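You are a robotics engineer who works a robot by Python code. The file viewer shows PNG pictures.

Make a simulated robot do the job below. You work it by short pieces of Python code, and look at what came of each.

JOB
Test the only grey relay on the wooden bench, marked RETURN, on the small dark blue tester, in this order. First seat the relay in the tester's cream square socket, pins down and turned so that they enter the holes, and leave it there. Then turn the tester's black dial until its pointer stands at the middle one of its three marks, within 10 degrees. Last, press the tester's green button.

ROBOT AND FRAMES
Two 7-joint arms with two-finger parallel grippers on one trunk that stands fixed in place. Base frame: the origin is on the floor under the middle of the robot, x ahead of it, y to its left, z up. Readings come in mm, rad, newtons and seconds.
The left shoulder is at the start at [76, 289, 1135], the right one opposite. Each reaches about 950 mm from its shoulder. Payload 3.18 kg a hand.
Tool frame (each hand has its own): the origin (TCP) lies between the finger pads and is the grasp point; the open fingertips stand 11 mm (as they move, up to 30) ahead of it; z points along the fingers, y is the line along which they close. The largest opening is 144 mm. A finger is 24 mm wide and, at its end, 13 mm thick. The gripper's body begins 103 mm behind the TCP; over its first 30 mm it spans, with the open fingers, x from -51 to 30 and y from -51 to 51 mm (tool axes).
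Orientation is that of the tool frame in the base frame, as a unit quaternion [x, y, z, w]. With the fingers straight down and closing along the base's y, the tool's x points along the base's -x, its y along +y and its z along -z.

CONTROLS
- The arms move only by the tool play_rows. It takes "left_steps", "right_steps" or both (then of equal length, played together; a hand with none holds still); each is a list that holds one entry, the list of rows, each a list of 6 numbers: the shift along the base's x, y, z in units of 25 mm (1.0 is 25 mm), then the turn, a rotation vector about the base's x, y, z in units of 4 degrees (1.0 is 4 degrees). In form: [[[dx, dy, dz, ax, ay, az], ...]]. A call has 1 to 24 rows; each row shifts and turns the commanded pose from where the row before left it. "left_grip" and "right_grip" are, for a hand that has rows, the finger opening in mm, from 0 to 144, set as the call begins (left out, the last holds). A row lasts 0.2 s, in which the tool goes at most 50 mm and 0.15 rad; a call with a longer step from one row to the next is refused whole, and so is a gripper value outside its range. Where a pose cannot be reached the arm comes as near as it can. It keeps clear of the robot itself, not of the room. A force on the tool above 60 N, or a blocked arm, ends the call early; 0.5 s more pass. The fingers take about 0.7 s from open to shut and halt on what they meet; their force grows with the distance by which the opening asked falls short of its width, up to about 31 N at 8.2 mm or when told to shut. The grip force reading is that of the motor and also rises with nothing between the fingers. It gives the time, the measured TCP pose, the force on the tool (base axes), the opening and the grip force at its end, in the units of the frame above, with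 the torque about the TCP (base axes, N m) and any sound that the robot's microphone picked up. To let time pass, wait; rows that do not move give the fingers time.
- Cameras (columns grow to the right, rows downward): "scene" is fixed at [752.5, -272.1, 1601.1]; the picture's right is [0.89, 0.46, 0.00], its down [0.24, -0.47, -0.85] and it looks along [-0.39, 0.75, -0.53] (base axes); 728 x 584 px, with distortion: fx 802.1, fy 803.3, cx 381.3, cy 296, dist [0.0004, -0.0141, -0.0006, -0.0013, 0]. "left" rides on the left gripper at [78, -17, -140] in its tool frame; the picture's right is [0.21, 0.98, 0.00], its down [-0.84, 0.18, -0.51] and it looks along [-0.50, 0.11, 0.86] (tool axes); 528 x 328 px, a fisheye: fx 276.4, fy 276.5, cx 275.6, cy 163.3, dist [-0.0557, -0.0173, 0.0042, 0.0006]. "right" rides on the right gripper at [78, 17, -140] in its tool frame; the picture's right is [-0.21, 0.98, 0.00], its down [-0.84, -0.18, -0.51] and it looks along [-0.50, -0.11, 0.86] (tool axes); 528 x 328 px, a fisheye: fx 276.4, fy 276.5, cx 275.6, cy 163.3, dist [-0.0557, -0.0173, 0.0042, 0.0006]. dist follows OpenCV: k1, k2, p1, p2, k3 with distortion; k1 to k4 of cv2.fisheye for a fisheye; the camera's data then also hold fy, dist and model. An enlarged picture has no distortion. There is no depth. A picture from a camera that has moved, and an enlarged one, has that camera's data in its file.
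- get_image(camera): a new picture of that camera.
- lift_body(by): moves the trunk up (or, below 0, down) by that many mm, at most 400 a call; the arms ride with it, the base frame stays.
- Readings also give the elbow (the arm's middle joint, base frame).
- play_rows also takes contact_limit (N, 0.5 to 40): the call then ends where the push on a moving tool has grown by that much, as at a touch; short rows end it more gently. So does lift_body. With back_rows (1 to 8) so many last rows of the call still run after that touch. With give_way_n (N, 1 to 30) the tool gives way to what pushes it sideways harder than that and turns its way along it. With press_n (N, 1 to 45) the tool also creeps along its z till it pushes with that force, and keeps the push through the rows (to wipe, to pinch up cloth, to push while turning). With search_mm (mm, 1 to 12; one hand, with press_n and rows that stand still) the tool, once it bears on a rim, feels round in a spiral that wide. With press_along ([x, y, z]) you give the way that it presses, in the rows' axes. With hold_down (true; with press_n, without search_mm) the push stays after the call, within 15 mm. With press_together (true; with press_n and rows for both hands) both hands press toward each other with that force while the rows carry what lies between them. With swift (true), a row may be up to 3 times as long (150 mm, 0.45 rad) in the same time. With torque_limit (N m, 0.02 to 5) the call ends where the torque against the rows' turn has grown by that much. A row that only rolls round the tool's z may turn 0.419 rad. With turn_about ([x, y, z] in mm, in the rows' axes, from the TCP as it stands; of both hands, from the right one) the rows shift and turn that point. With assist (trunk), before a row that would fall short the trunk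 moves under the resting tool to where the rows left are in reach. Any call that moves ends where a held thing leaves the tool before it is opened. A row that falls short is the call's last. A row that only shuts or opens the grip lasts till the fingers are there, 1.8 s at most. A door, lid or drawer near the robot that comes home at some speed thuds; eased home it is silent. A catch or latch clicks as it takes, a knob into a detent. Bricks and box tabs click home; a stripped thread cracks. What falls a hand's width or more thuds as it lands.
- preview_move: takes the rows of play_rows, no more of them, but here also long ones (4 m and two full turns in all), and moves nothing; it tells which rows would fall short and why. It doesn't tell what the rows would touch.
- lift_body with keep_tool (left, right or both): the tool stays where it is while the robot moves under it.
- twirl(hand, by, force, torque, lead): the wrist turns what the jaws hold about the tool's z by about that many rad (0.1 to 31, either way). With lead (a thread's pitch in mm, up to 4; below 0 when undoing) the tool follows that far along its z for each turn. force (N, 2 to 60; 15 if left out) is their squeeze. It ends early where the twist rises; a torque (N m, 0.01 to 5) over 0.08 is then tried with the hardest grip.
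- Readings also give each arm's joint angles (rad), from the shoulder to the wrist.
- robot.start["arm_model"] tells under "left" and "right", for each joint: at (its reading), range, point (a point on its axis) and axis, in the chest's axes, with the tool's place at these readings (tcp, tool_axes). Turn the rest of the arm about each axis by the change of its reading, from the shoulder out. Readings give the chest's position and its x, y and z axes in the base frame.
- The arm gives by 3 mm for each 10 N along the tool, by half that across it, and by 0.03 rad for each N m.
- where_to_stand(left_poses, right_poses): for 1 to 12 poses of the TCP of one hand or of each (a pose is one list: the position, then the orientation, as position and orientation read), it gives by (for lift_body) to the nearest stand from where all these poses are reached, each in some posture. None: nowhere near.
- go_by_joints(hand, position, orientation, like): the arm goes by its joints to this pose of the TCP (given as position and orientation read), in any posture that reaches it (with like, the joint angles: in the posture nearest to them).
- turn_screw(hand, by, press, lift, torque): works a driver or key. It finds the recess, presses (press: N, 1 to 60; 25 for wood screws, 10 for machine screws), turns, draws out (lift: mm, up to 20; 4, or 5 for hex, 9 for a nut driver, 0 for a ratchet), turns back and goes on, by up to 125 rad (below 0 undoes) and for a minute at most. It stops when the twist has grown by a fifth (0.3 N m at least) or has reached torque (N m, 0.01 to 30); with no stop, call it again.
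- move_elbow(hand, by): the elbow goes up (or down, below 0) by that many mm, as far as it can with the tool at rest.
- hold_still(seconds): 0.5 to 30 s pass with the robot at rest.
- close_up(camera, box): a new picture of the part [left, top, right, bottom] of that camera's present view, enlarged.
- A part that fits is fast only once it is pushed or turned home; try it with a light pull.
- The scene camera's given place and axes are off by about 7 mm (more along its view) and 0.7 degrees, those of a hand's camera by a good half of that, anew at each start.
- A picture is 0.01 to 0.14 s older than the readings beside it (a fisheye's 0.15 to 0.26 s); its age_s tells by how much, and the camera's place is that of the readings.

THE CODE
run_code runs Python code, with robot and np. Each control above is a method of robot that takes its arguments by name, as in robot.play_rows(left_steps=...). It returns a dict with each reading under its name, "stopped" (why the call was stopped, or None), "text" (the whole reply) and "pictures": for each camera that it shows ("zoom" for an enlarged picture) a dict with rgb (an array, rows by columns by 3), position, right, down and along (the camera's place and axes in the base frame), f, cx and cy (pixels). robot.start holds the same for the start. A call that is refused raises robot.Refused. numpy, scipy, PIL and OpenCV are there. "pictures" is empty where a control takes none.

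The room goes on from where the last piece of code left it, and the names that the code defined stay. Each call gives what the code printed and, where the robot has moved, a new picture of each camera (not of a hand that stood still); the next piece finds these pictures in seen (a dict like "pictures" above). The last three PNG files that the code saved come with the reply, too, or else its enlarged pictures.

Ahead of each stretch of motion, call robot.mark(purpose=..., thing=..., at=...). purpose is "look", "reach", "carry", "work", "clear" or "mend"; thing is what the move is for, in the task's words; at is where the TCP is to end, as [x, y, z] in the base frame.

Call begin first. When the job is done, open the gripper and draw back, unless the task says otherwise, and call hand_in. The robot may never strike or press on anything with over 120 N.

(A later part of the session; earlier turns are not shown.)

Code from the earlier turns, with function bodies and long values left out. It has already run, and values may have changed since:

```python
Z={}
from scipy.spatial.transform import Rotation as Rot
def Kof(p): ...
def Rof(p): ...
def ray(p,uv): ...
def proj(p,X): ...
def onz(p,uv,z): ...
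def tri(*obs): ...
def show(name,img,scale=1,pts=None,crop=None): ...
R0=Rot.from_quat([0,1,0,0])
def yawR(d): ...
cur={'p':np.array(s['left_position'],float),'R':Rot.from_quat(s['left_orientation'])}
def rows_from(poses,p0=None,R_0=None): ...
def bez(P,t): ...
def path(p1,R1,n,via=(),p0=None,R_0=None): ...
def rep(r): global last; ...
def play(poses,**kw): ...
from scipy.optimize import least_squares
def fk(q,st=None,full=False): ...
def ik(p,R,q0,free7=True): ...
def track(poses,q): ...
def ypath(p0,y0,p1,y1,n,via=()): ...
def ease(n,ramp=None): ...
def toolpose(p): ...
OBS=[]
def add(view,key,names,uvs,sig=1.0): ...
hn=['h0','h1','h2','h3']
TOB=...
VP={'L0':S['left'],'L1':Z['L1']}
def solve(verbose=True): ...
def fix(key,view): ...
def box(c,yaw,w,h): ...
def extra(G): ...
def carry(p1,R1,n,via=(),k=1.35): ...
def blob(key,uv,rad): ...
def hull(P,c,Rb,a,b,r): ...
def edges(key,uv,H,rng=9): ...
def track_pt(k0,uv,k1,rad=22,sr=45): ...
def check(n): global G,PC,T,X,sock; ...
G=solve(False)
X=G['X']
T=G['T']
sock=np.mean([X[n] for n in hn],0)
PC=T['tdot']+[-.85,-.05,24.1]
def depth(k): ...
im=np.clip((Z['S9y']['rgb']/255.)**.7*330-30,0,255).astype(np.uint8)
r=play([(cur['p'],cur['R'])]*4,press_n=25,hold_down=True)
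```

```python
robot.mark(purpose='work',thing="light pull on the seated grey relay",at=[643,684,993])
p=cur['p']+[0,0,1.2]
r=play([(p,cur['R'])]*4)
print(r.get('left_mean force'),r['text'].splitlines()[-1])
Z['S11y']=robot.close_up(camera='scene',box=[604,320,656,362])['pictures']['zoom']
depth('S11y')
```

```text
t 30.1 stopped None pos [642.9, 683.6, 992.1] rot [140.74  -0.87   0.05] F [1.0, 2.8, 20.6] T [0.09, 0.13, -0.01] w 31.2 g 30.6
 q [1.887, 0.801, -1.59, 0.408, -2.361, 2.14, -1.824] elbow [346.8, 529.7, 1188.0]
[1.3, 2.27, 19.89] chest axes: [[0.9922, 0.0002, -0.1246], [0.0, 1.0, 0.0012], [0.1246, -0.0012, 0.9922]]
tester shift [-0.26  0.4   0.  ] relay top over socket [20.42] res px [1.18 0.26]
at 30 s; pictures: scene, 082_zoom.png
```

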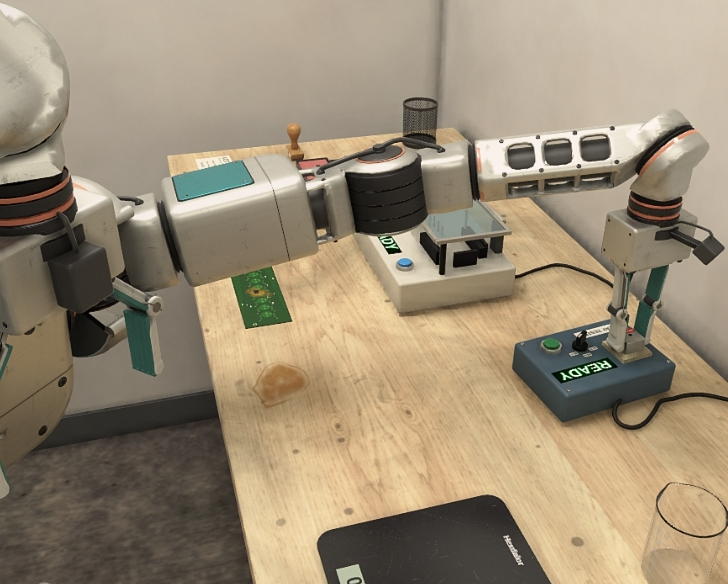

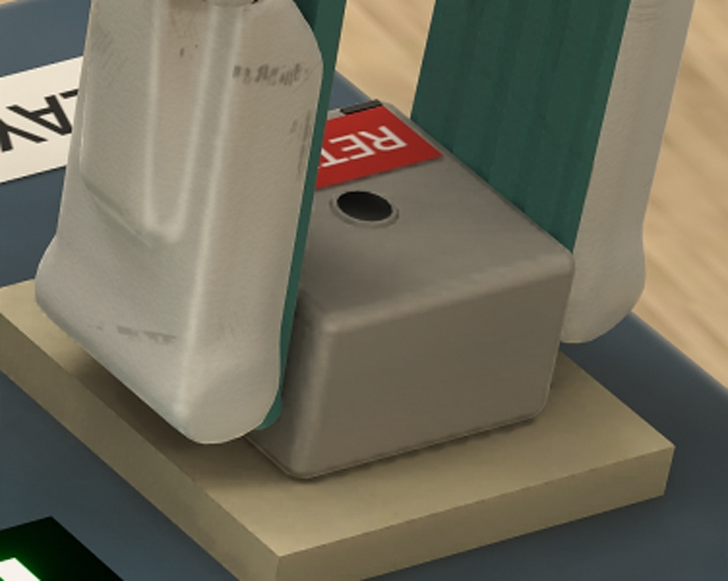

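```python
p=cur['p']+[0,0,5.8]
r=play([(cur['p']+[0,0,3.5],cur['R'])]+[(p,cur['R'])]*4)
print(r.get('left_mean force'))
Z['S12y']=robot.close_up(camera='scene',box=[604,320,656,362])['pictures']['zoom']
depth('S12y')
```

```text
t 31.2 stopped None pos [643.1, 683.8, 992.2] rot [140.74  -0.76  -0.27] F [-1.0, -1.9, 6.1] T [0.07, 0.06, 0.01] w 31.2 g 30.5
 q [1.89, 0.796, -1.593, 0.398, -2.36, 2.147, -1.831] elbow [348.1, 528.5, 1187.4]
[-1.42, -1.17, 7.38]
tester shift [-0.27  0.4   0.  ] relay top over socket [20.54] res px [-0.07 -0.01]
at 31 s; pictures: scene, 085_zoom.png
```

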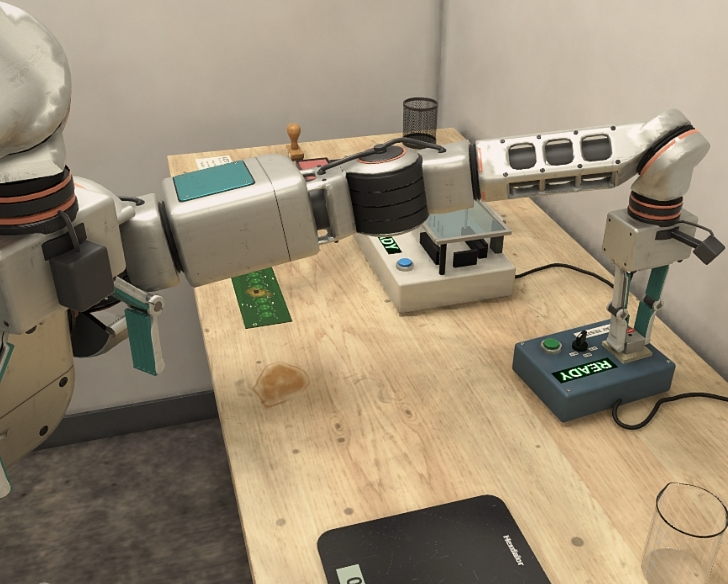

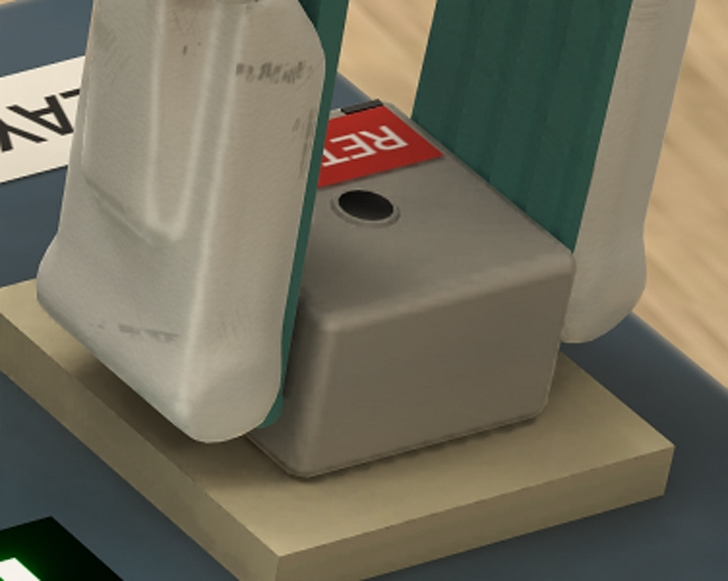

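```python
p=cur['p']+[0,0,4.1]
r=play([(p,cur['R'])]*4)
print(r.get('left_mean force'))
Z['S13y']=robot.close_up(camera='scene',box=[604,320,656,362])['pictures']['zoom']
depth('S13y')
```

```text
t 32.1 stopped None pos [643.2, 684.1, 992.3] rot [140.84  -0.75  -0.63] F [-0.7, -2.8, -0.7] T [-0.07, 0.06, 0.02] w 31.2 g 30.8
 q [1.89, 0.789, -1.595, 0.38, -2.358, 2.15, -1.841] elbow [349.9, 522.0, 1188.6]
[-0.71, -2.66, 1.01]
tester shift [-0.27  0.41  0.  ] relay top over socket [20.81] res px [-1.06 -0.23]
at 32 s; pictures: scene, 088_zoom.png
```

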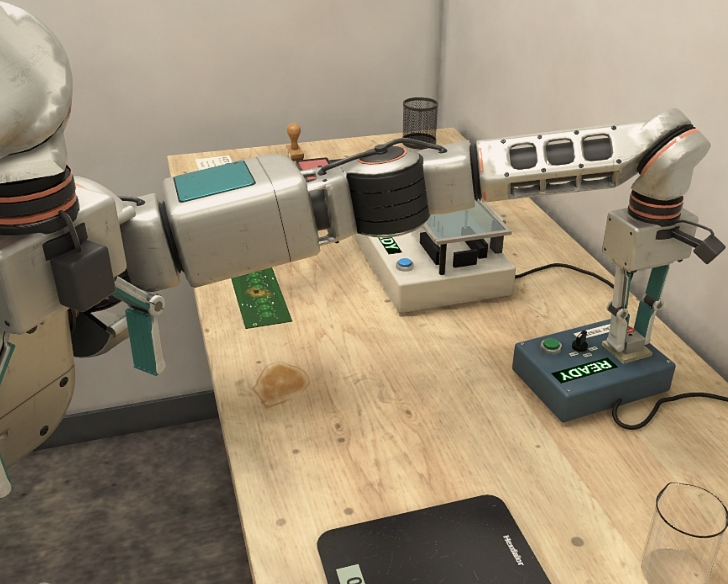

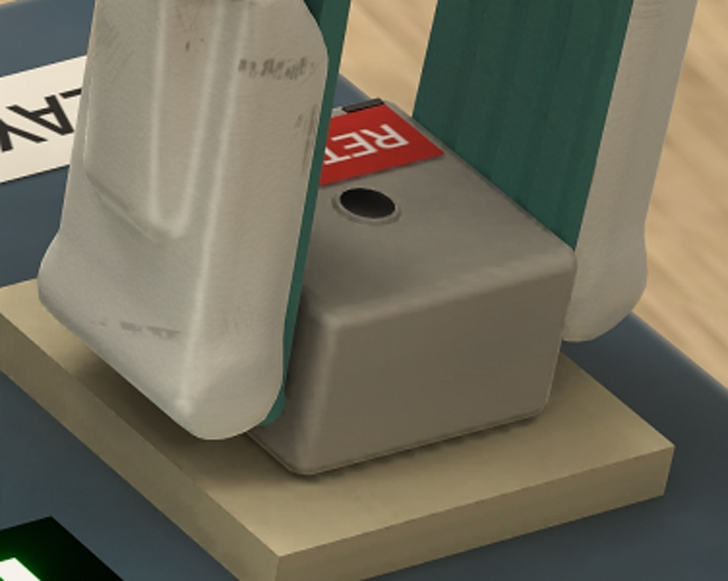

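```python
p=cur['p']+[0,0,1.3]
r=play([(p,cur['R'])]*4)
print(r.get('left_mean force'))
Z['S14y']=robot.close_up(camera='scene',box=[604,320,656,362])['pictures']['zoom']
depth('S14y')
```

```text
t 33.0 stopped None pos [643.8, 685.4, 993.3] rot [140.84  -0.6   -0.7 ] F [-1.4, -3.1, -1.0] T [-0.11, 0.02, 0.05] w 31.2 g 31.1
 q [1.892, 0.782, -1.599, 0.365, -2.358, 2.154, -1.852] elbow [351.0, 521.2, 1187.5]
[-1.48, -3.23, -1.21]
tester shift [-0.27  0.41  0.  ] relay top over socket [21.63] res px [-0.87 -0.19]
at 33 s; pictures: scene, 091_zoom.png
```

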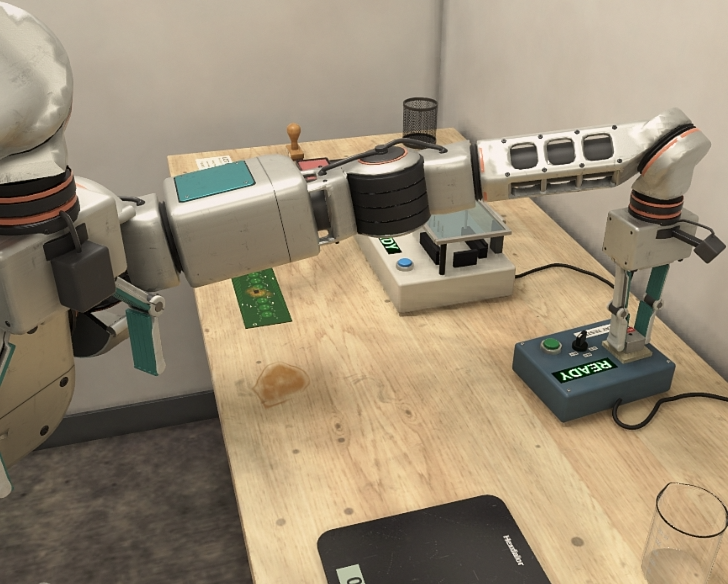

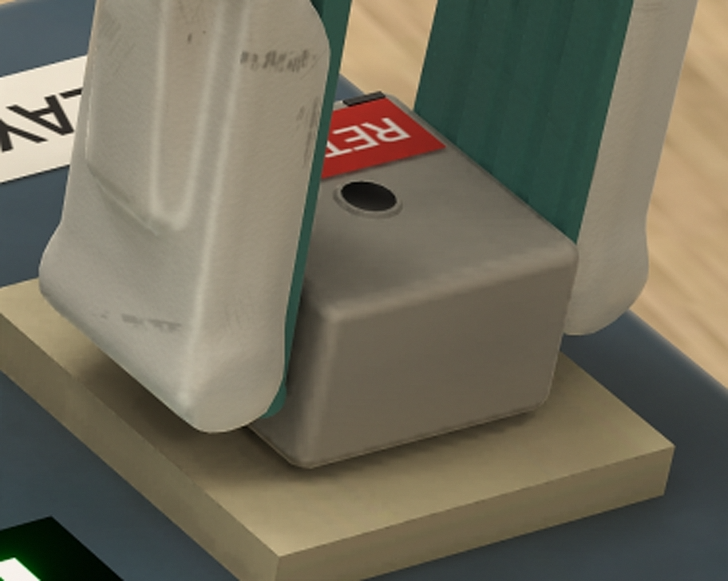

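```python
robot.mark(purpose='mend',thing="lift the grey relay clear to seat it again",at=[644,685,996])
dR=Rot.from_rotvec(np.radians([.45,.5,.45]))
p=cur['p']+[.32-.25,-.29-.6,3.3]
r=play(path(p,dR*cur['R'],2))
def check2(n):
    v='L%d'%n;k='S%dy'%n
    Z[v+'f']=robot.close_up(camera='left',box=[230,78,340,188])['pictures']['zoom']
    Z[k]=robot.close_up(camera='scene',box=[604,320,656,362])['pictures']['zoom']
    P=fix(k,'S');zs=sock[2];u0=[(280.5,560),(677,450.5)]
    sh=np.mean([onz(P,track_pt('S6y',u,k,20,25),zs)-onz(P,u,zs) for u in u0],0)
    cs=np.array([track_pt('L6f',u,v+'f',16) for u in [(446.5,154),(121,83)]]);ds=np.array(track_pt('S6y',(383.5,167),k,30,70))
    t0,R_=toolpose(Z[v+'f']);pz=Z[v+'f']
    def f(x):
        t=t0+x[:3];R=Rot.from_rotvec(np.radians(x[3:])).as_matrix()@R_
        c=(np.array([X['c0'],X['c1']])+sh-(t+R@G['tm']))@(R@G['Rm'])
        return np.r_[(c[:,:2]/c[:,2:]*pz['f']+[pz['cx'],pz['cy']]-cs).ravel(),(proj(P,t+R@T['tdot'])[0]-ds)/.7,x[:3]/.8,x[3:]/.1]
    x=least_squares(f,np.zeros(6)).x;t=t0+x[:3];R=Rot.from_rotvec(np.radians(x[3:])).as_matrix()@R_
    d=sock+sh-(t+R@PC);print('shift',sh,'tool',t,(Rot.from_matrix(R)*R0.inv()).as_euler('zyx',degrees=True),'left to go',d);return d
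d=check2(15)
```

```text
t 33.9 stopped None pos [643.4, 686.2, 997.6] rot [140.85  -0.22  -0.08] F [-0.1, -0.1, 0.1] T [-0.02, 0.01, 0.01] w 31.2 g 30.6
 q [1.899, 0.768, -1.611, 0.346, -2.367, 2.161, -1.864] elbow [354.9, 521.3, 1192.8]
shift [-0.27  0.41  0.  ] tool [643.54 685.01 995.81] [141.04  -0.19   0.07] left to go [-0.27 -0.07 -0.44]
at 34 s; pictures: scene, left, 094_zoom.png, 095_zoom.png
```

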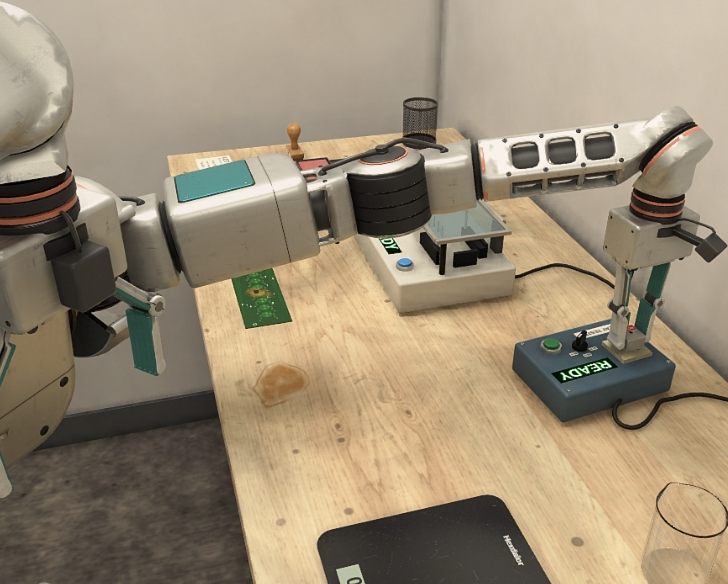

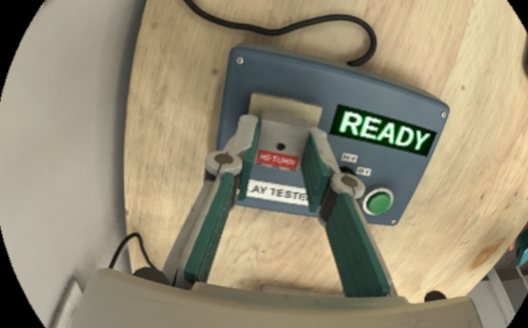

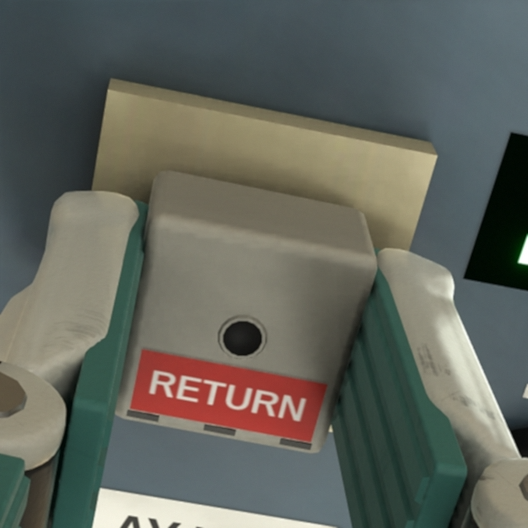

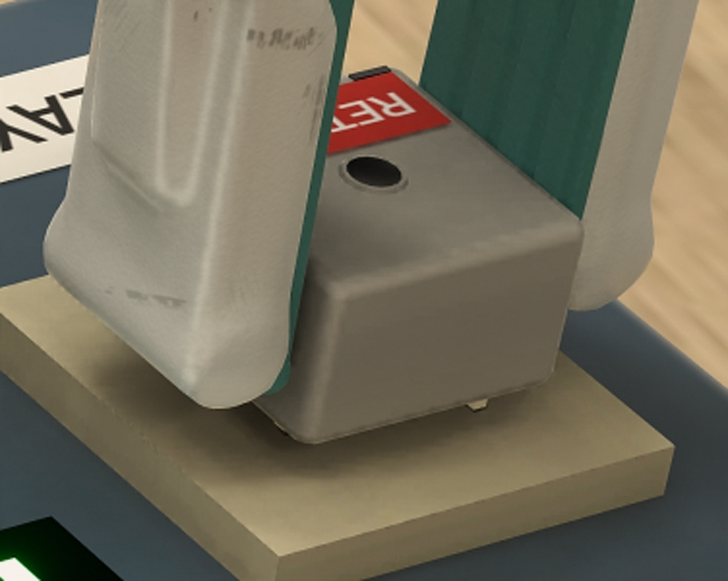

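```python
robot.mark(purpose='work',thing="press the grey relay home in the cream socket",at=[643,685,992])
p=cur['p']
r=play([(p+[-.25,-.05,-1],cur['R']),(p+[-.25,-.05,-3],cur['R']),(p+[-.25,-.05,-5.5],cur['R'])],contact_limit=8)
d=check2(16)
if d[2]>2.5:
    r=play([(cur['p'],cur['R'])]*4,press_n=36)
    print(r['text'])
    d=check2(17);depth('S17y')
```

```text
t 35.3 stopped stopped in row 3 (left hand): the force on the tool changed by as much as was asked; the commanded pose now lies on the row's line, as far along as the tool got pos [643.4, 686.1, 997.3] rot [140.85  -0.25   0.03] F [-0.2, 1.3, 1.6] T [0.03, -0.08, -0.03] w 31.2 g 30.8
 q [1.899, 0.773, -1.611, 0.356, -2.365, 2.159, -1.855] elbow [356.6, 519.1, 1191.3]
shift [-0.26  0.4   0.  ] tool [643.52 685.35 995.5 ] [141.05  -0.2    0.11] left to go [-0.25 -0.45 -0.13]
at 35 s; pictures: scene, 098_zoom.png, 099_zoom.png
```

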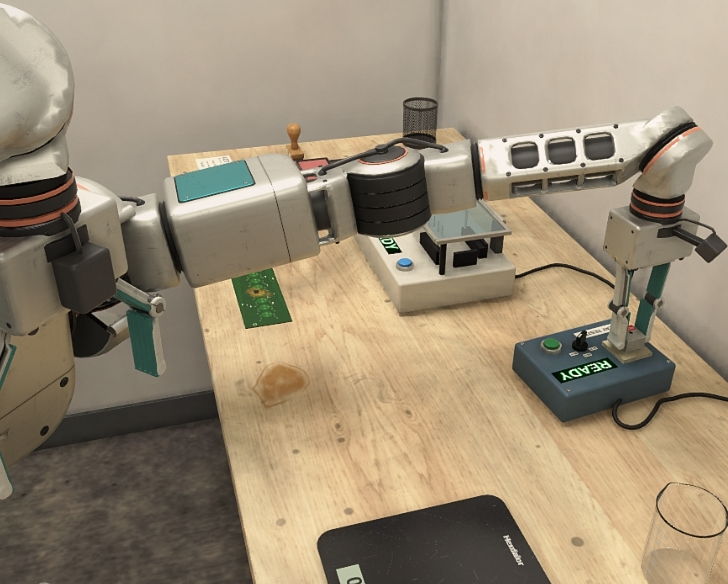

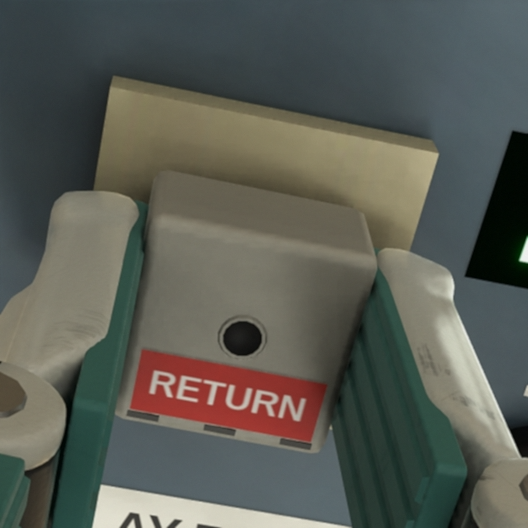

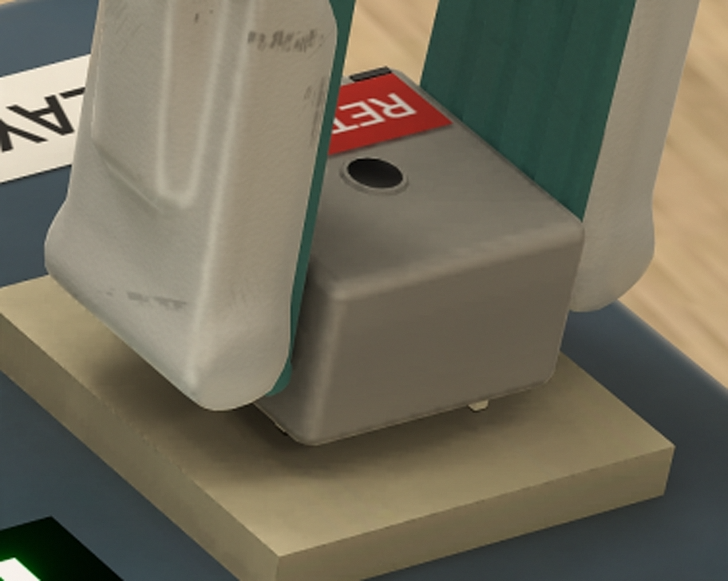

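```python
p=cur['p']
r=play([(p+[-.2,-.3,-.1],cur['R']),(p+[-.4,-.6,-.3],cur['R']),(p+[-.5,-.8,-.7],cur['R']),(p+[-.5,-.8,-1.6],cur['R'])],contact_limit=8)
d=check2(17)
```

```text
t 36.6 stopped None pos [644.3, 684.9, 994.0] rot [140.85  -0.22  -0.08] F [1.1, 0.2, -0.5] T [-0.01, -0.01, -0.05] w 31.2 g 30.7
 q [1.895, 0.778, -1.609, 0.37, -2.363, 2.155, -1.847] elbow [349.5, 521.7, 1188.4]
shift [-0.28  0.4   0.  ] tool [643.46 685.05 993.56] [140.97  -0.04  -0.04] left to go [-0.1  -0.05  1.81]
at 37 s; pictures: scene, 102_zoom.png, 103_zoom.png
```

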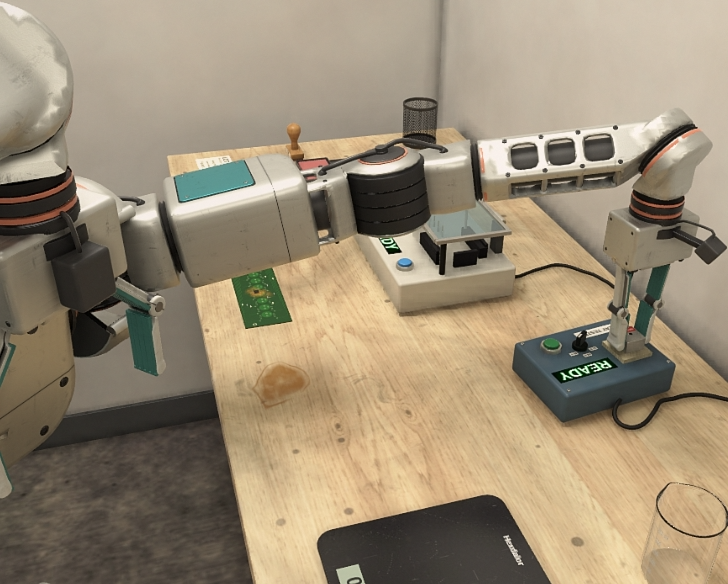

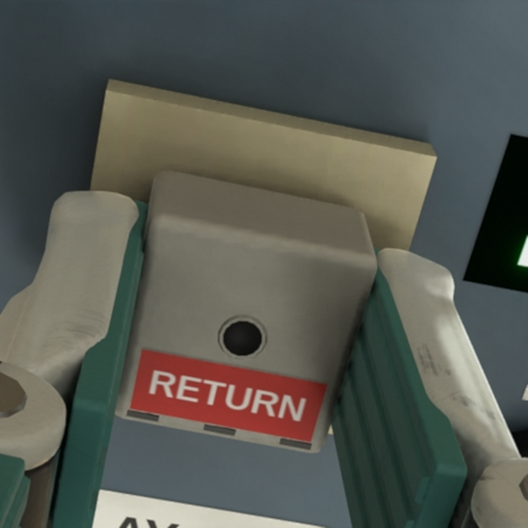

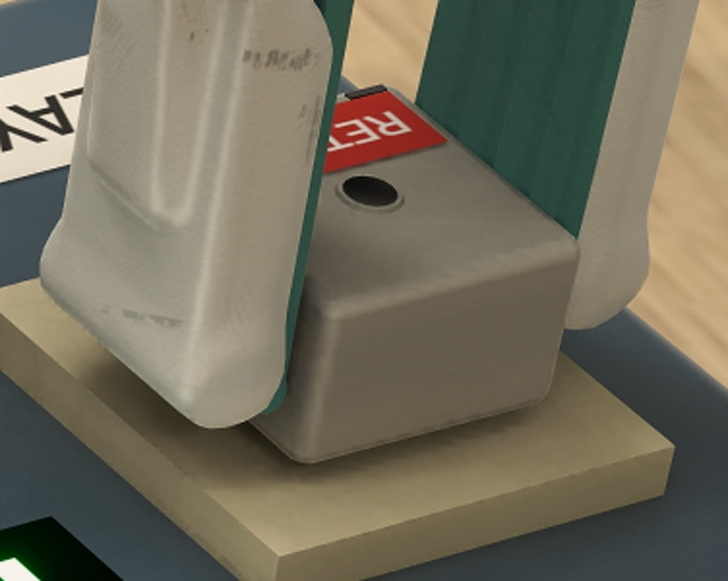

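```python
r=play([(cur['p'],cur['R'])]*6,press_n=38)
print(r['text'])
d=check2(18);depth('S18y');print(track_pt('L6f',(243,338.5),'L18f',30))
```

```text
t 38.0 stopped None pos [643.2, 683.9, 991.5] rot [140.96  -0.82   0.93] F [3.7, 7.7, 37.2] T [0.15, -0.07, 0.06] w 31.2 g 31.1
 q [1.883, 0.808, -1.595, 0.435, -2.358, 2.129, -1.796] elbow [343.1, 530.3, 1186.7]
time_s: 38.0
left_position: [643.2, 683.9, 991.5]
left_orientation: [0.942, -0.334, 0.004, -0.01]
left_contact_force: [3.7, 7.7, 37.2]
left_mean force: [2.41, 4.75, 22.6]
left_ft_torque: [0.15, -0.07, 0.06]
left_gripper_width: 31.2
left_grasp_force: 31.1
left_joint angles: [1.883, 0.808, -1.595, 0.435, -2.358, 2.129, -1.796]
left_elbow: [343.1, 530.3, 1186.7]
right_position: [338.7, 31.7, 1200.0]
right_orientation: [0.0, 1.0, 0.001, 0.0]
right_contact_force: [-0.7, -0.2, 0.8]
right_mean force: [-0.21, -0.07, 0.04]
right_ft_torque: [0.01, 0.0, -0.01]
right_gripper_width: 143.7
right_grasp_force: 0.0
right_joint angles: [2.379, 0.101, -1.367, 1.648, -1.613, 2.166, -2.215]
right_elbow: [356.2, -293.1, 1370.3]
left joints allow a turn about the tool's z of: [1.222, -4.887]
trunk travel left (down, up): [-218.0, 151.0]
chest position: [55.0, -1.2, 1138.5]
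chest axes: [[0.9924, 0.0002, -0.1232], [0.0, 1.0, 0.0019], [0.1232, -0.0019, 0.9924]]
shift [-0.26  0.39  0.  ] tool [643.25 684.34 991.84] [140.92  -0.73   0.93] left to go [-0.34  0.01  3.52]
tester shift [-0.26  0.39  0.  ] relay top over socket [20.31] res px [0.57 0.12]
(241.31050050258636, 339.6641132682562)
at 38 s; pictures: scene, 106_zoom.png, 107_zoom.png
```

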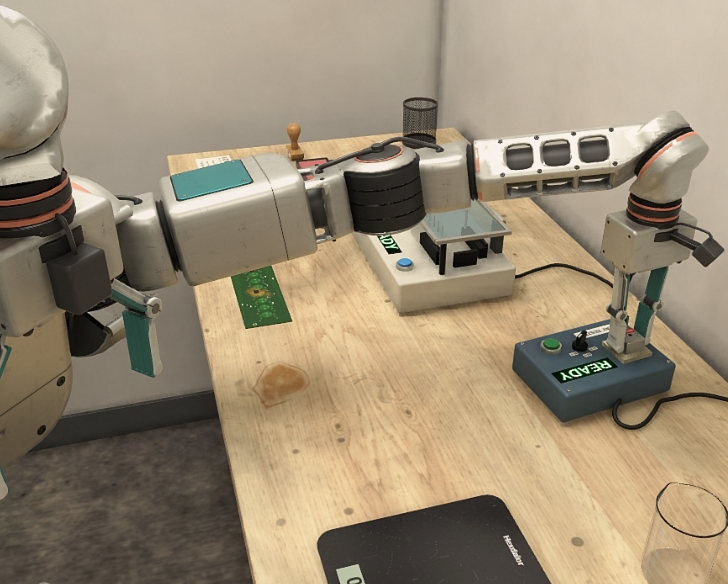

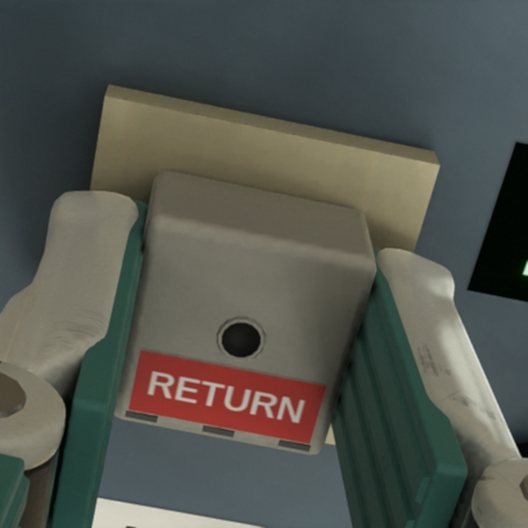

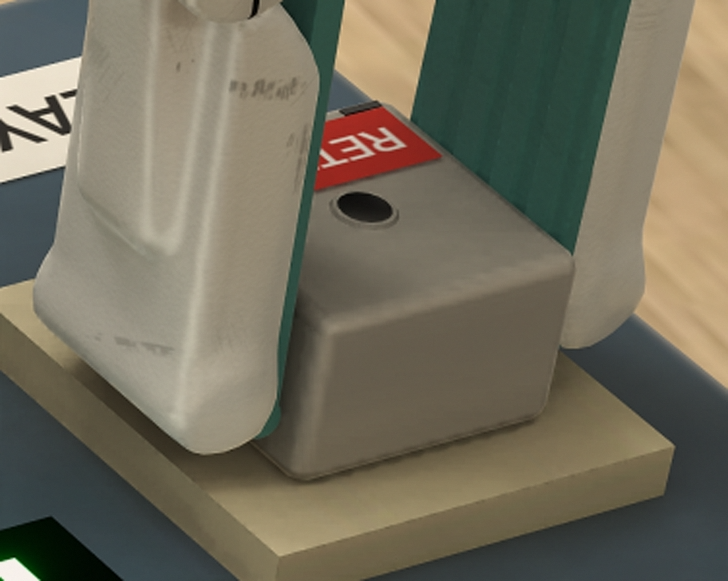

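```python
g=robot.get_image(camera='left');print(g['text'])
Z['dial2']=robot.close_up(camera='scene',box=[558,323,604,360])['pictures']['zoom']
P=fix('dial','S');zt=X['s0'][2]-1.5;shift=np.array([-.27,.4,0])
print('deck z from socket foot',[proj(fix('sock','S'),X['c0']-[0,0,h])[0] for h in (5,6,7)],sock[2])
zt=sock[2]-6
lab={n:onz(P,u,zt) for n,u in (('48',(404,404)),('24',(546,415)),('12',(605,350)))};print(lab)
print('ptr',X['ptr'],onz(P,(455,228),X['ptr'][2]),onz(P,(484,196),X['ptr'][2]))
btn=tri((P,(172,287)),(fix('L1t','L1'),(458,342)),(fix('L4t','L4'),(274,124)));print('button',btn)
ex=np.array([np.cos(np.radians(51.2)),np.sin(np.radians(51.2)),0]);ey=np.array([-ex[1],ex[0],0])
for n,v in list(lab.items())+[('ptr',X['ptr']),('btn',btn[0])]: print(n,(v-sock)@ex,(v-sock)@ey)
Z['L18d']=robot.close_up(camera='left',box=[325,140,415,230])['pictures']['zoom']
```

```text
taken
deck z from socket foot [array([294.63, 450.04]), array([293.3 , 456.19]), array([291.97, 462.33])] 957.3146053935388
{'48': array([581.41, 640.94, 951.31]), '24': array([598.67, 647.72, 951.31]), '12': array([601.54, 666.1 , 951.31])}
ptr [583.29 652.23 976.05] [582.69 647.77 976.05] [583.96 656.92 976.05]
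button (array([549.27, 638.24, 960.35]), [0.44, 0.59, 0.34])
48 -72.96003805632432 20.773828597602904
24 -56.86738797557428 11.572624854337963
12 -40.735959605758026 20.854557455570628
ptr -62.98357216046053 26.386786865814404
btn -95.20366037925398 44.13288760415798
at 38 s; pictures: 110_zoom.png, 111_zoom.png
```

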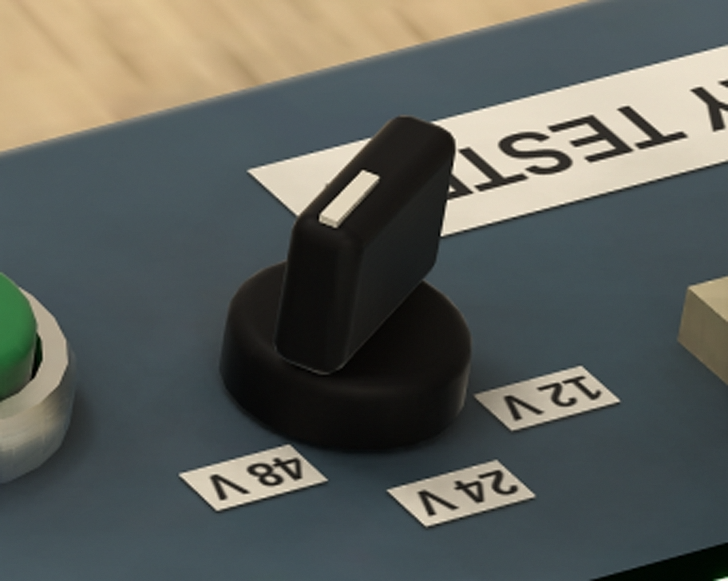

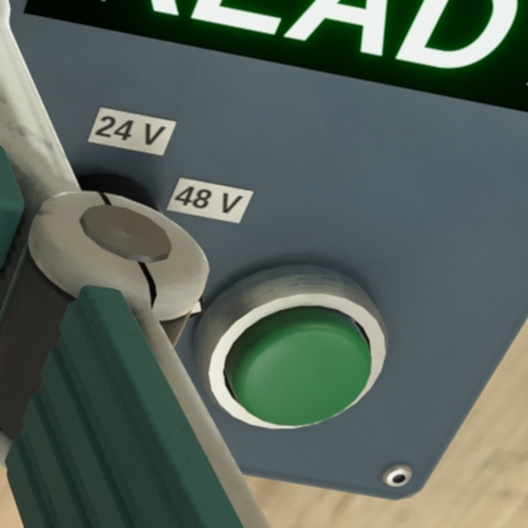

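```python
robot.mark(purpose='clear',thing="let go of the seated grey relay",at=[643,684,1012])
r=play([(cur['p']+[0,0,1.2],cur['R'])])
fz=r['left_contact_force'][2]
if fz>8:
    dz=(fz-4)/2.7
    r=play(path(cur['p']+[0,0,dz],cur['R'],2))
d=check2(19);depth('S19y')
```

```text
t 38.7 stopped None pos [643.3, 683.9, 991.4] rot [140.85  -0.78   0.82] F [4.5, 5.0, 32.5] T [0.06, -0.12, 0.1] w 31.2 g 30.7
 q [1.885, 0.806, -1.6, 0.431, -2.356, 2.131, -1.801] elbow [346.0, 529.0, 1186.5]
t 39.5 stopped None pos [643.6, 684.2, 991.5] rot [140.85  -0.41   0.46] F [-1.2, -2.0, 8.6] T [-0.04, -0.07, 0.01] w 31.2 g 30.7
 q [1.892, 0.789, -1.611, 0.394, -2.354, 2.143, -1.829] elbow [349.6, 525.2, 1187.1]
shift [-0.27  0.38  0.  ] tool [643.53 684.57 991.85] [140.88  -0.32   0.41] left to go [-0.35  0.11  3.52]
tester shift [-0.27  0.38  0.  ] relay top over socket [20.43] res px [-0.72 -0.16]
at 39 s; pictures: scene, 114_zoom.png, 115_zoom.png
```

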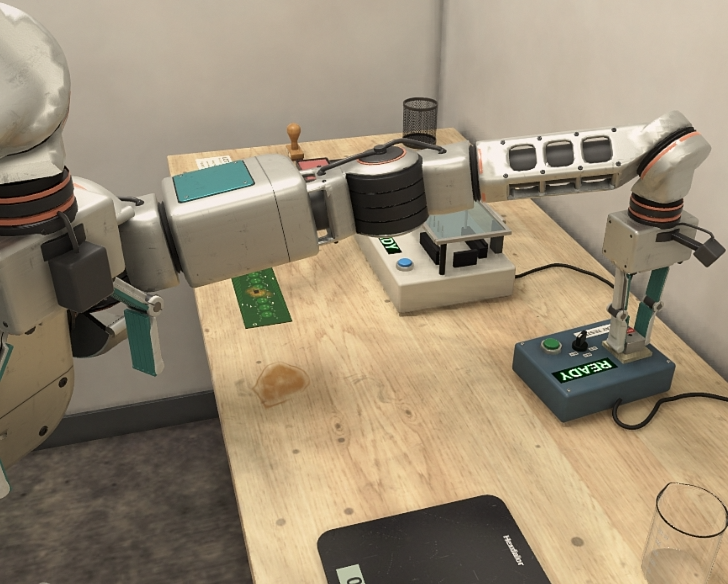

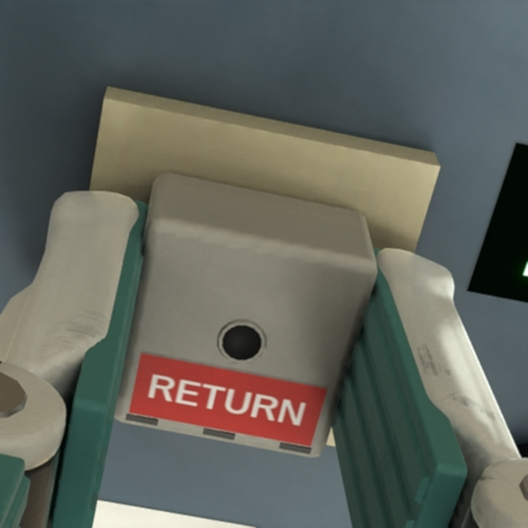

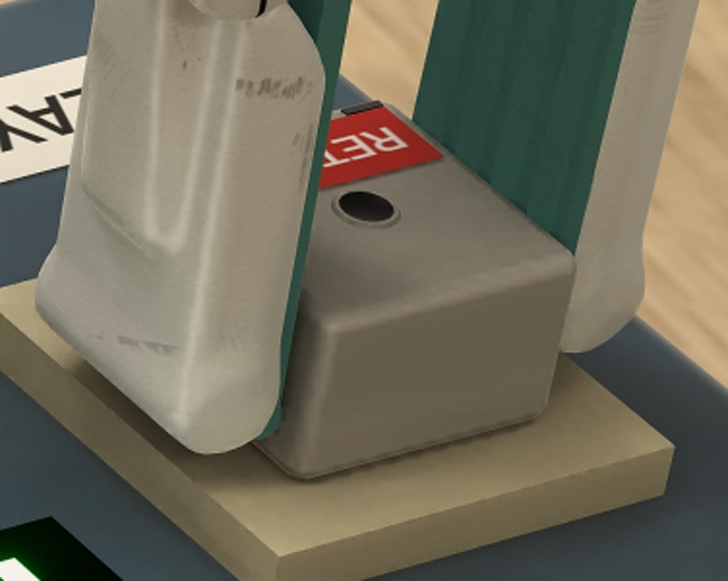

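```python
cur['p']=np.array([643.6,684.8,988.3]);cur['R']=yawR(140.95)
dial=sock+shift-56.85*ex+30.2*ey;print(dial)
p=cur['p']+[0,0,2]
up=[(p,cur['R'])]*3+path([643.3,684.5,1015],cur['R'],3,p0=p)
over=path([dial[0],dial[1],1014],yawR(81.8),10,via=[[610,670,1030]],p0=up[-1][0])
pv=robot.preview_move(left_steps=[rows_from(up+over+path([dial[0],dial[1],991],yawR(81.8),3,p0=over[-1][0],R_0=over[-1][1]))])['text'];print(pv)
rw=np.array(rows_from(up+over));print(np.radians(np.linalg.norm(rw[:,3:],axis=1).max()*4))
if 'every row' in pv:
    r=play(up,left_grip=44)
    Z['S20y']=robot.close_up(camera='scene',box=[604,320,656,362])['pictures']['zoom'];depth('S20y')
    if r['left_position'][2]>1011 and not r['stopped']:
        robot.mark(purpose='reach',thing="the tester's black dial",at=[float(dial[0]),float(dial[1]),991])
        r=play(over,left_grip=24)
        Z['L21f']=robot.close_up(camera='left',box=[230,78,340,188])['pictures']['zoom']
        Z['S21']=robot.close_up(camera='scene',box=[540,290,660,386])['pictures']['zoom']
        print(toolpose(Z['L21f'])[0])
```

```text
[583.89 659.8  957.31]
every row is in reach
0.14748032179352125
t 41.5 stopped None pos [643.2, 684.1, 1013.2] rot [141.21  -0.18   0.18] F [0.2, -0.8, 0.9] T [0.0, 0.03, 0.01] w 44.4 g 0.1
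 q [1.932, 0.731, -1.651, 0.279, -2.37, 2.19, -1.909] elbow [360.8, 508.9, 1199.3]
tester shift [-0.3   0.46  0.  ] relay top over socket [20.38] res px [0.2  0.04]
t 44.0 stopped None pos [583.3, 658.4, 1012.0] rot [82.13 -0.01  0.16] F [1.1, -0.2, 0.2] T [0.02, -0.02, 0.01] w 24.0 g 0.1
 q [2.046, 1.1, -1.754, 1.023, -2.283, 2.201, -2.573] elbow [260.6, 598.3, 1197.6]
[ 584.25  658.83 1010.59]
at 44 s; pictures: scene, left, 119_zoom.png, 121_zoom.png, 122_zoom.png
```

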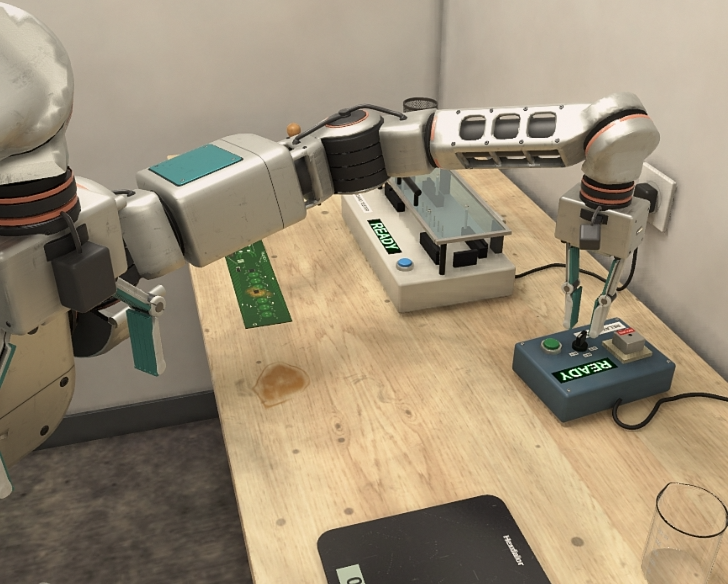

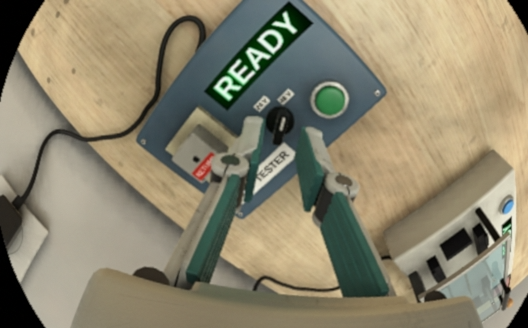

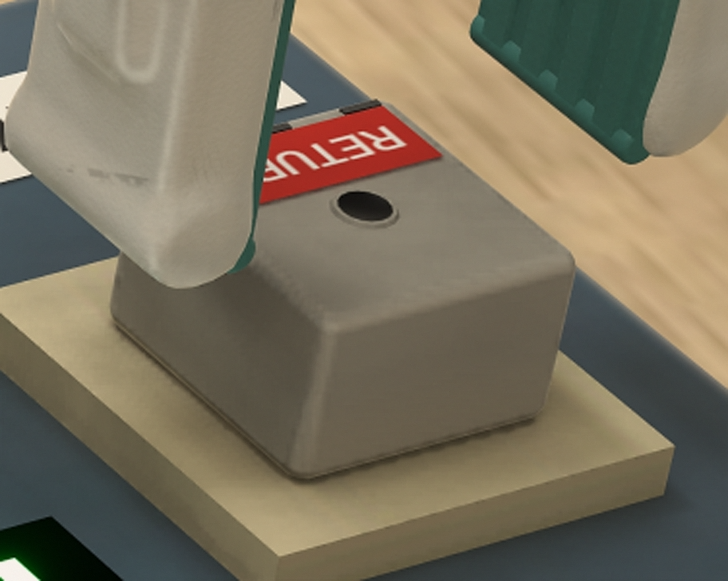

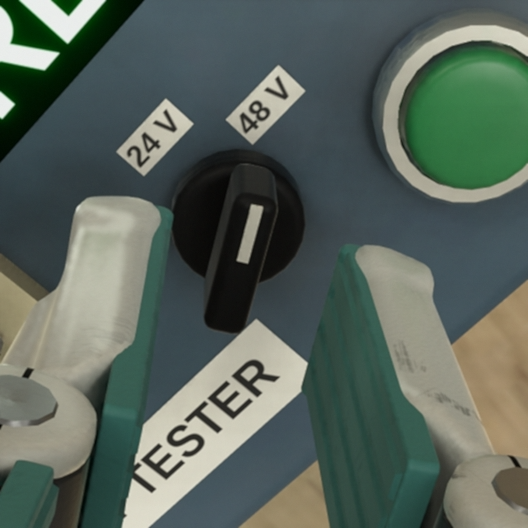

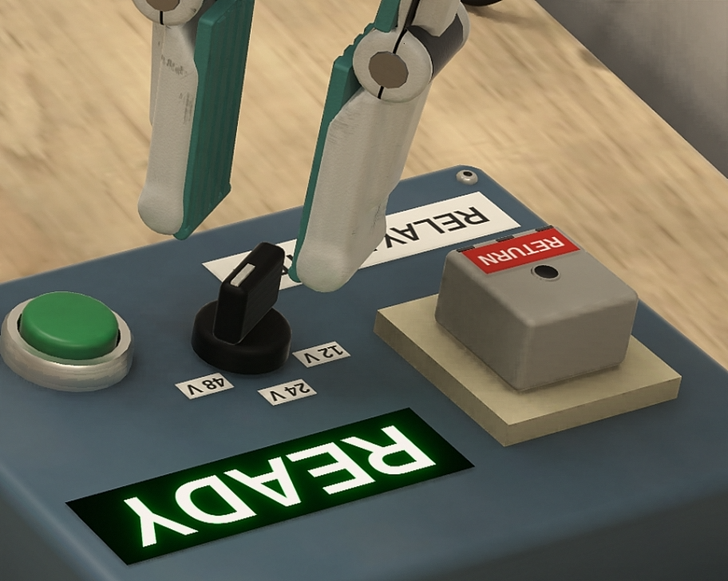

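```python
P=fix('S21','S');pz=Z['L21f'];t0,R_=toolpose(pz)
W=np.array([onz(P,(287,392),zt),onz(P,(204,386),zt),X['ptr']+shift]);U=np.array([(155,137),(265,104),(250,234)])
print(W,lab['24']+shift)
def f(x):
    t=t0+x[:3];R=Rot.from_rotvec(np.radians(x[3:6])).as_matrix()@R_
    pads=t+np.array([[12,-12,x[6]],[12,12,x[6]]])@R.T
    c=(np.r_[W,pads]-(t+R@G['tm']))@(R@G['Rm']);e=c[:,:2]/c[:,2:]*pz['f']+[pz['cx'],pz['cy']]-np.r_[U,[(173,209),(342,243)]]
    return np.r_[e[:3].ravel(),e[3:].ravel()/3,(proj(P,pads[1])[0]-(185,240))/2,x[:3]/1,x[3:6]/.1]
o=least_squares(f,np.r_[np.zeros(6),28]);x=o.x;print(x,o.fun)
t=t0+x[:3];R=Rot.from_rotvec(np.radians(x[3:6])).as_matrix()@R_
print('tips centre',t+R@[0,0,x[6]],'dial',dial,(Rot.from_matrix(R)*R0.inv()).as_euler('zyx',degrees=True))
Q=dict(pz);Rc=R@G['Rm'];Q.update(position=t+R@G['tm'],right=Rc[:,0],down=Rc[:,1],along=Rc[:,2])
d=onz(Q,(256,206),976)-onz(Q,(244,262.5),976);print('pointer dir',np.degrees(np.arctan2(d[1],d[0])))
th=np.linspace(0,2*np.pi,24,endpoint=False);circ=lambda c,r,z:np.c_[c[0]+r*np.cos(th),c[1]+r*np.sin(th),np.full(24,z)]
B=tri((P,(68,316)),(Q,(473,122)));print('button',B)
pts=np.r_[circ(dial,10.5,958),circ(dial,10.5,952),circ(B[0],10,B[0][2])]
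show('a.png',pz['rgb'],2,proj(Q,pts),crop=(100,0,528,360));show('b.png',Z['S21']['rgb'],3,proj(P,pts),crop=(0,200,360,420))
tipc=t+R@[0,0,x[6]]
```

```text
[[598.3  647.97 951.31]
 [581.05 641.02 951.31]
 [583.02 652.63 976.05]] [598.4  648.12 951.31]
[-0.18  1.81 -0.88  0.09 -0.05  0.05 27.19] [-1.09  2.55 -0.14  0.36  0.29 -2.22  0.2  -0.38 -0.4  -0.73  2.66 -0.15 -0.18  1.81 -0.88  0.87 -0.5   0.49]
tips centre [584.08 660.74 982.53] dial [583.89 659.8  957.31] [82.19 -0.02  0.22]
pointer dir -96.41173327251934
button (array([549.19, 638.64, 960.95]), [0.71, 0.71])
at 44 s; pictures: a.png, b.png
```

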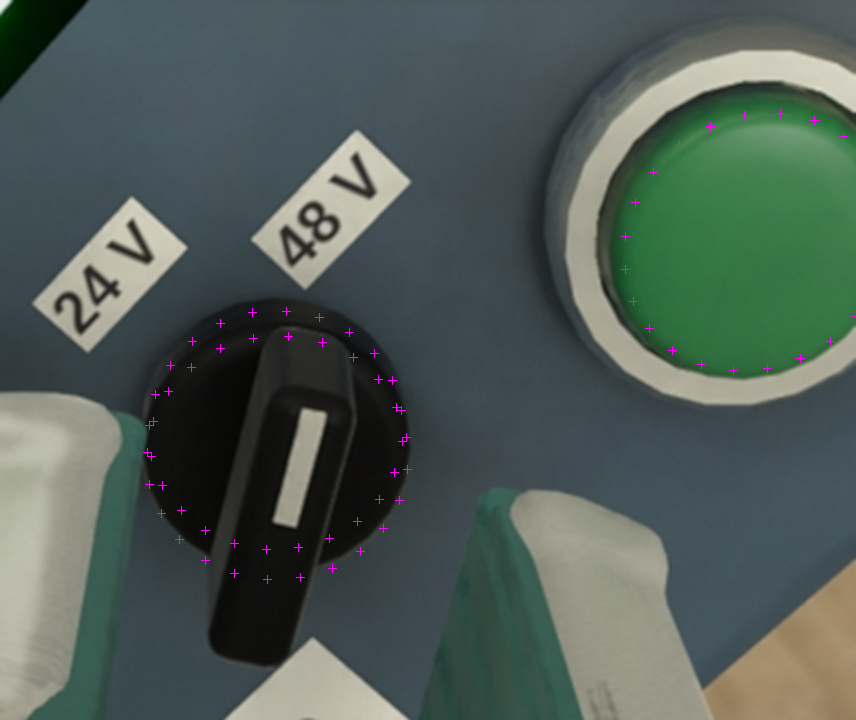

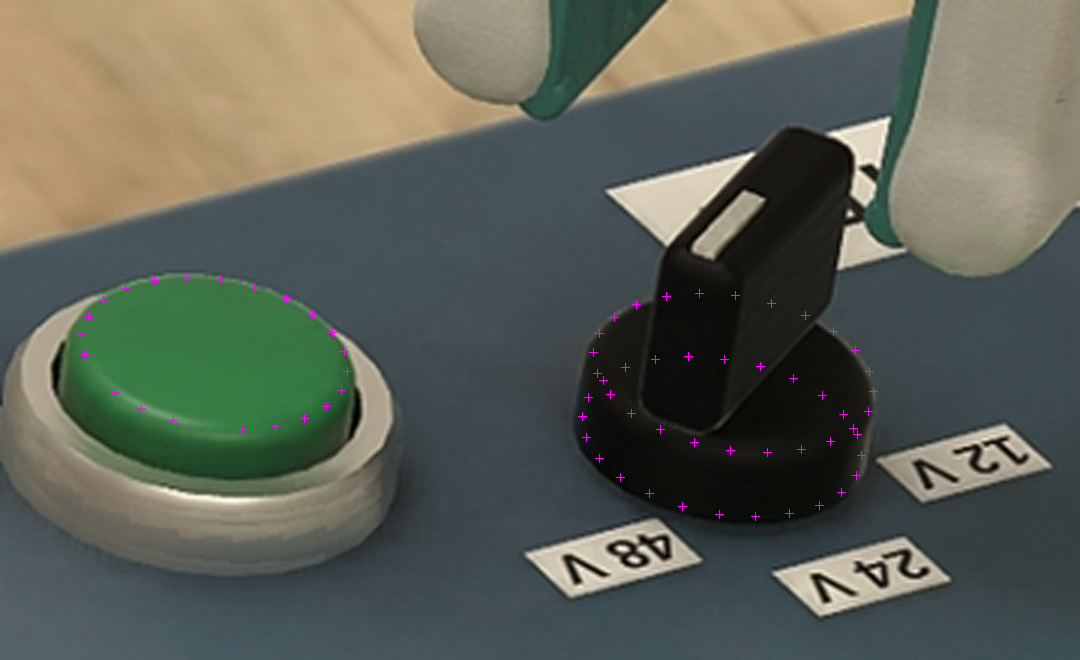

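```python
robot.mark(purpose='reach',thing="the tester's black dial",at=[584,659,991])
tgt=cur['p']+[-.3,-1.5,-19.5]
r=play(path(tgt,yawR(82.1),3),contact_limit=8)
if not r['stopped']:
    r=play([(cur['p'],cur['R'])],left_grip=2)
Z['L22f']=robot.close_up(camera='left',box=[230,88,340,198])['pictures']['zoom']
Z['S22']=robot.close_up(camera='scene',box=[540,290,660,386])['pictures']['zoom']
print(toolpose(Z['L22f'])[0])
```

```text
t 45.4 stopped None pos [584.9, 656.7, 991.7] rot [82.13 -0.01  0.16] F [0.1, -0.7, -0.8] T [-0.01, -0.02, 0.01] w 24.0 g 0.0
 q [2.0, 1.115, -1.733, 1.047, -2.262, 2.154, -2.531] elbow [258.1, 602.9, 1185.2]
t 46.6 stopped None pos [584.9, 656.7, 991.5] rot [82.13 -0.01  0.16] F [2.1, 2.3, -1.5] T [-0.13, -0.02, -0.03] w 7.0 g 30.8
 q [2.002, 1.117, -1.733, 1.052, -2.262, 2.154, -2.529] elbow [258.1, 602.9, 1185.2]
[583.26 657.78 991.02]
at 47 s; pictures: scene, left, 126_zoom.png, 127_zoom.png
```

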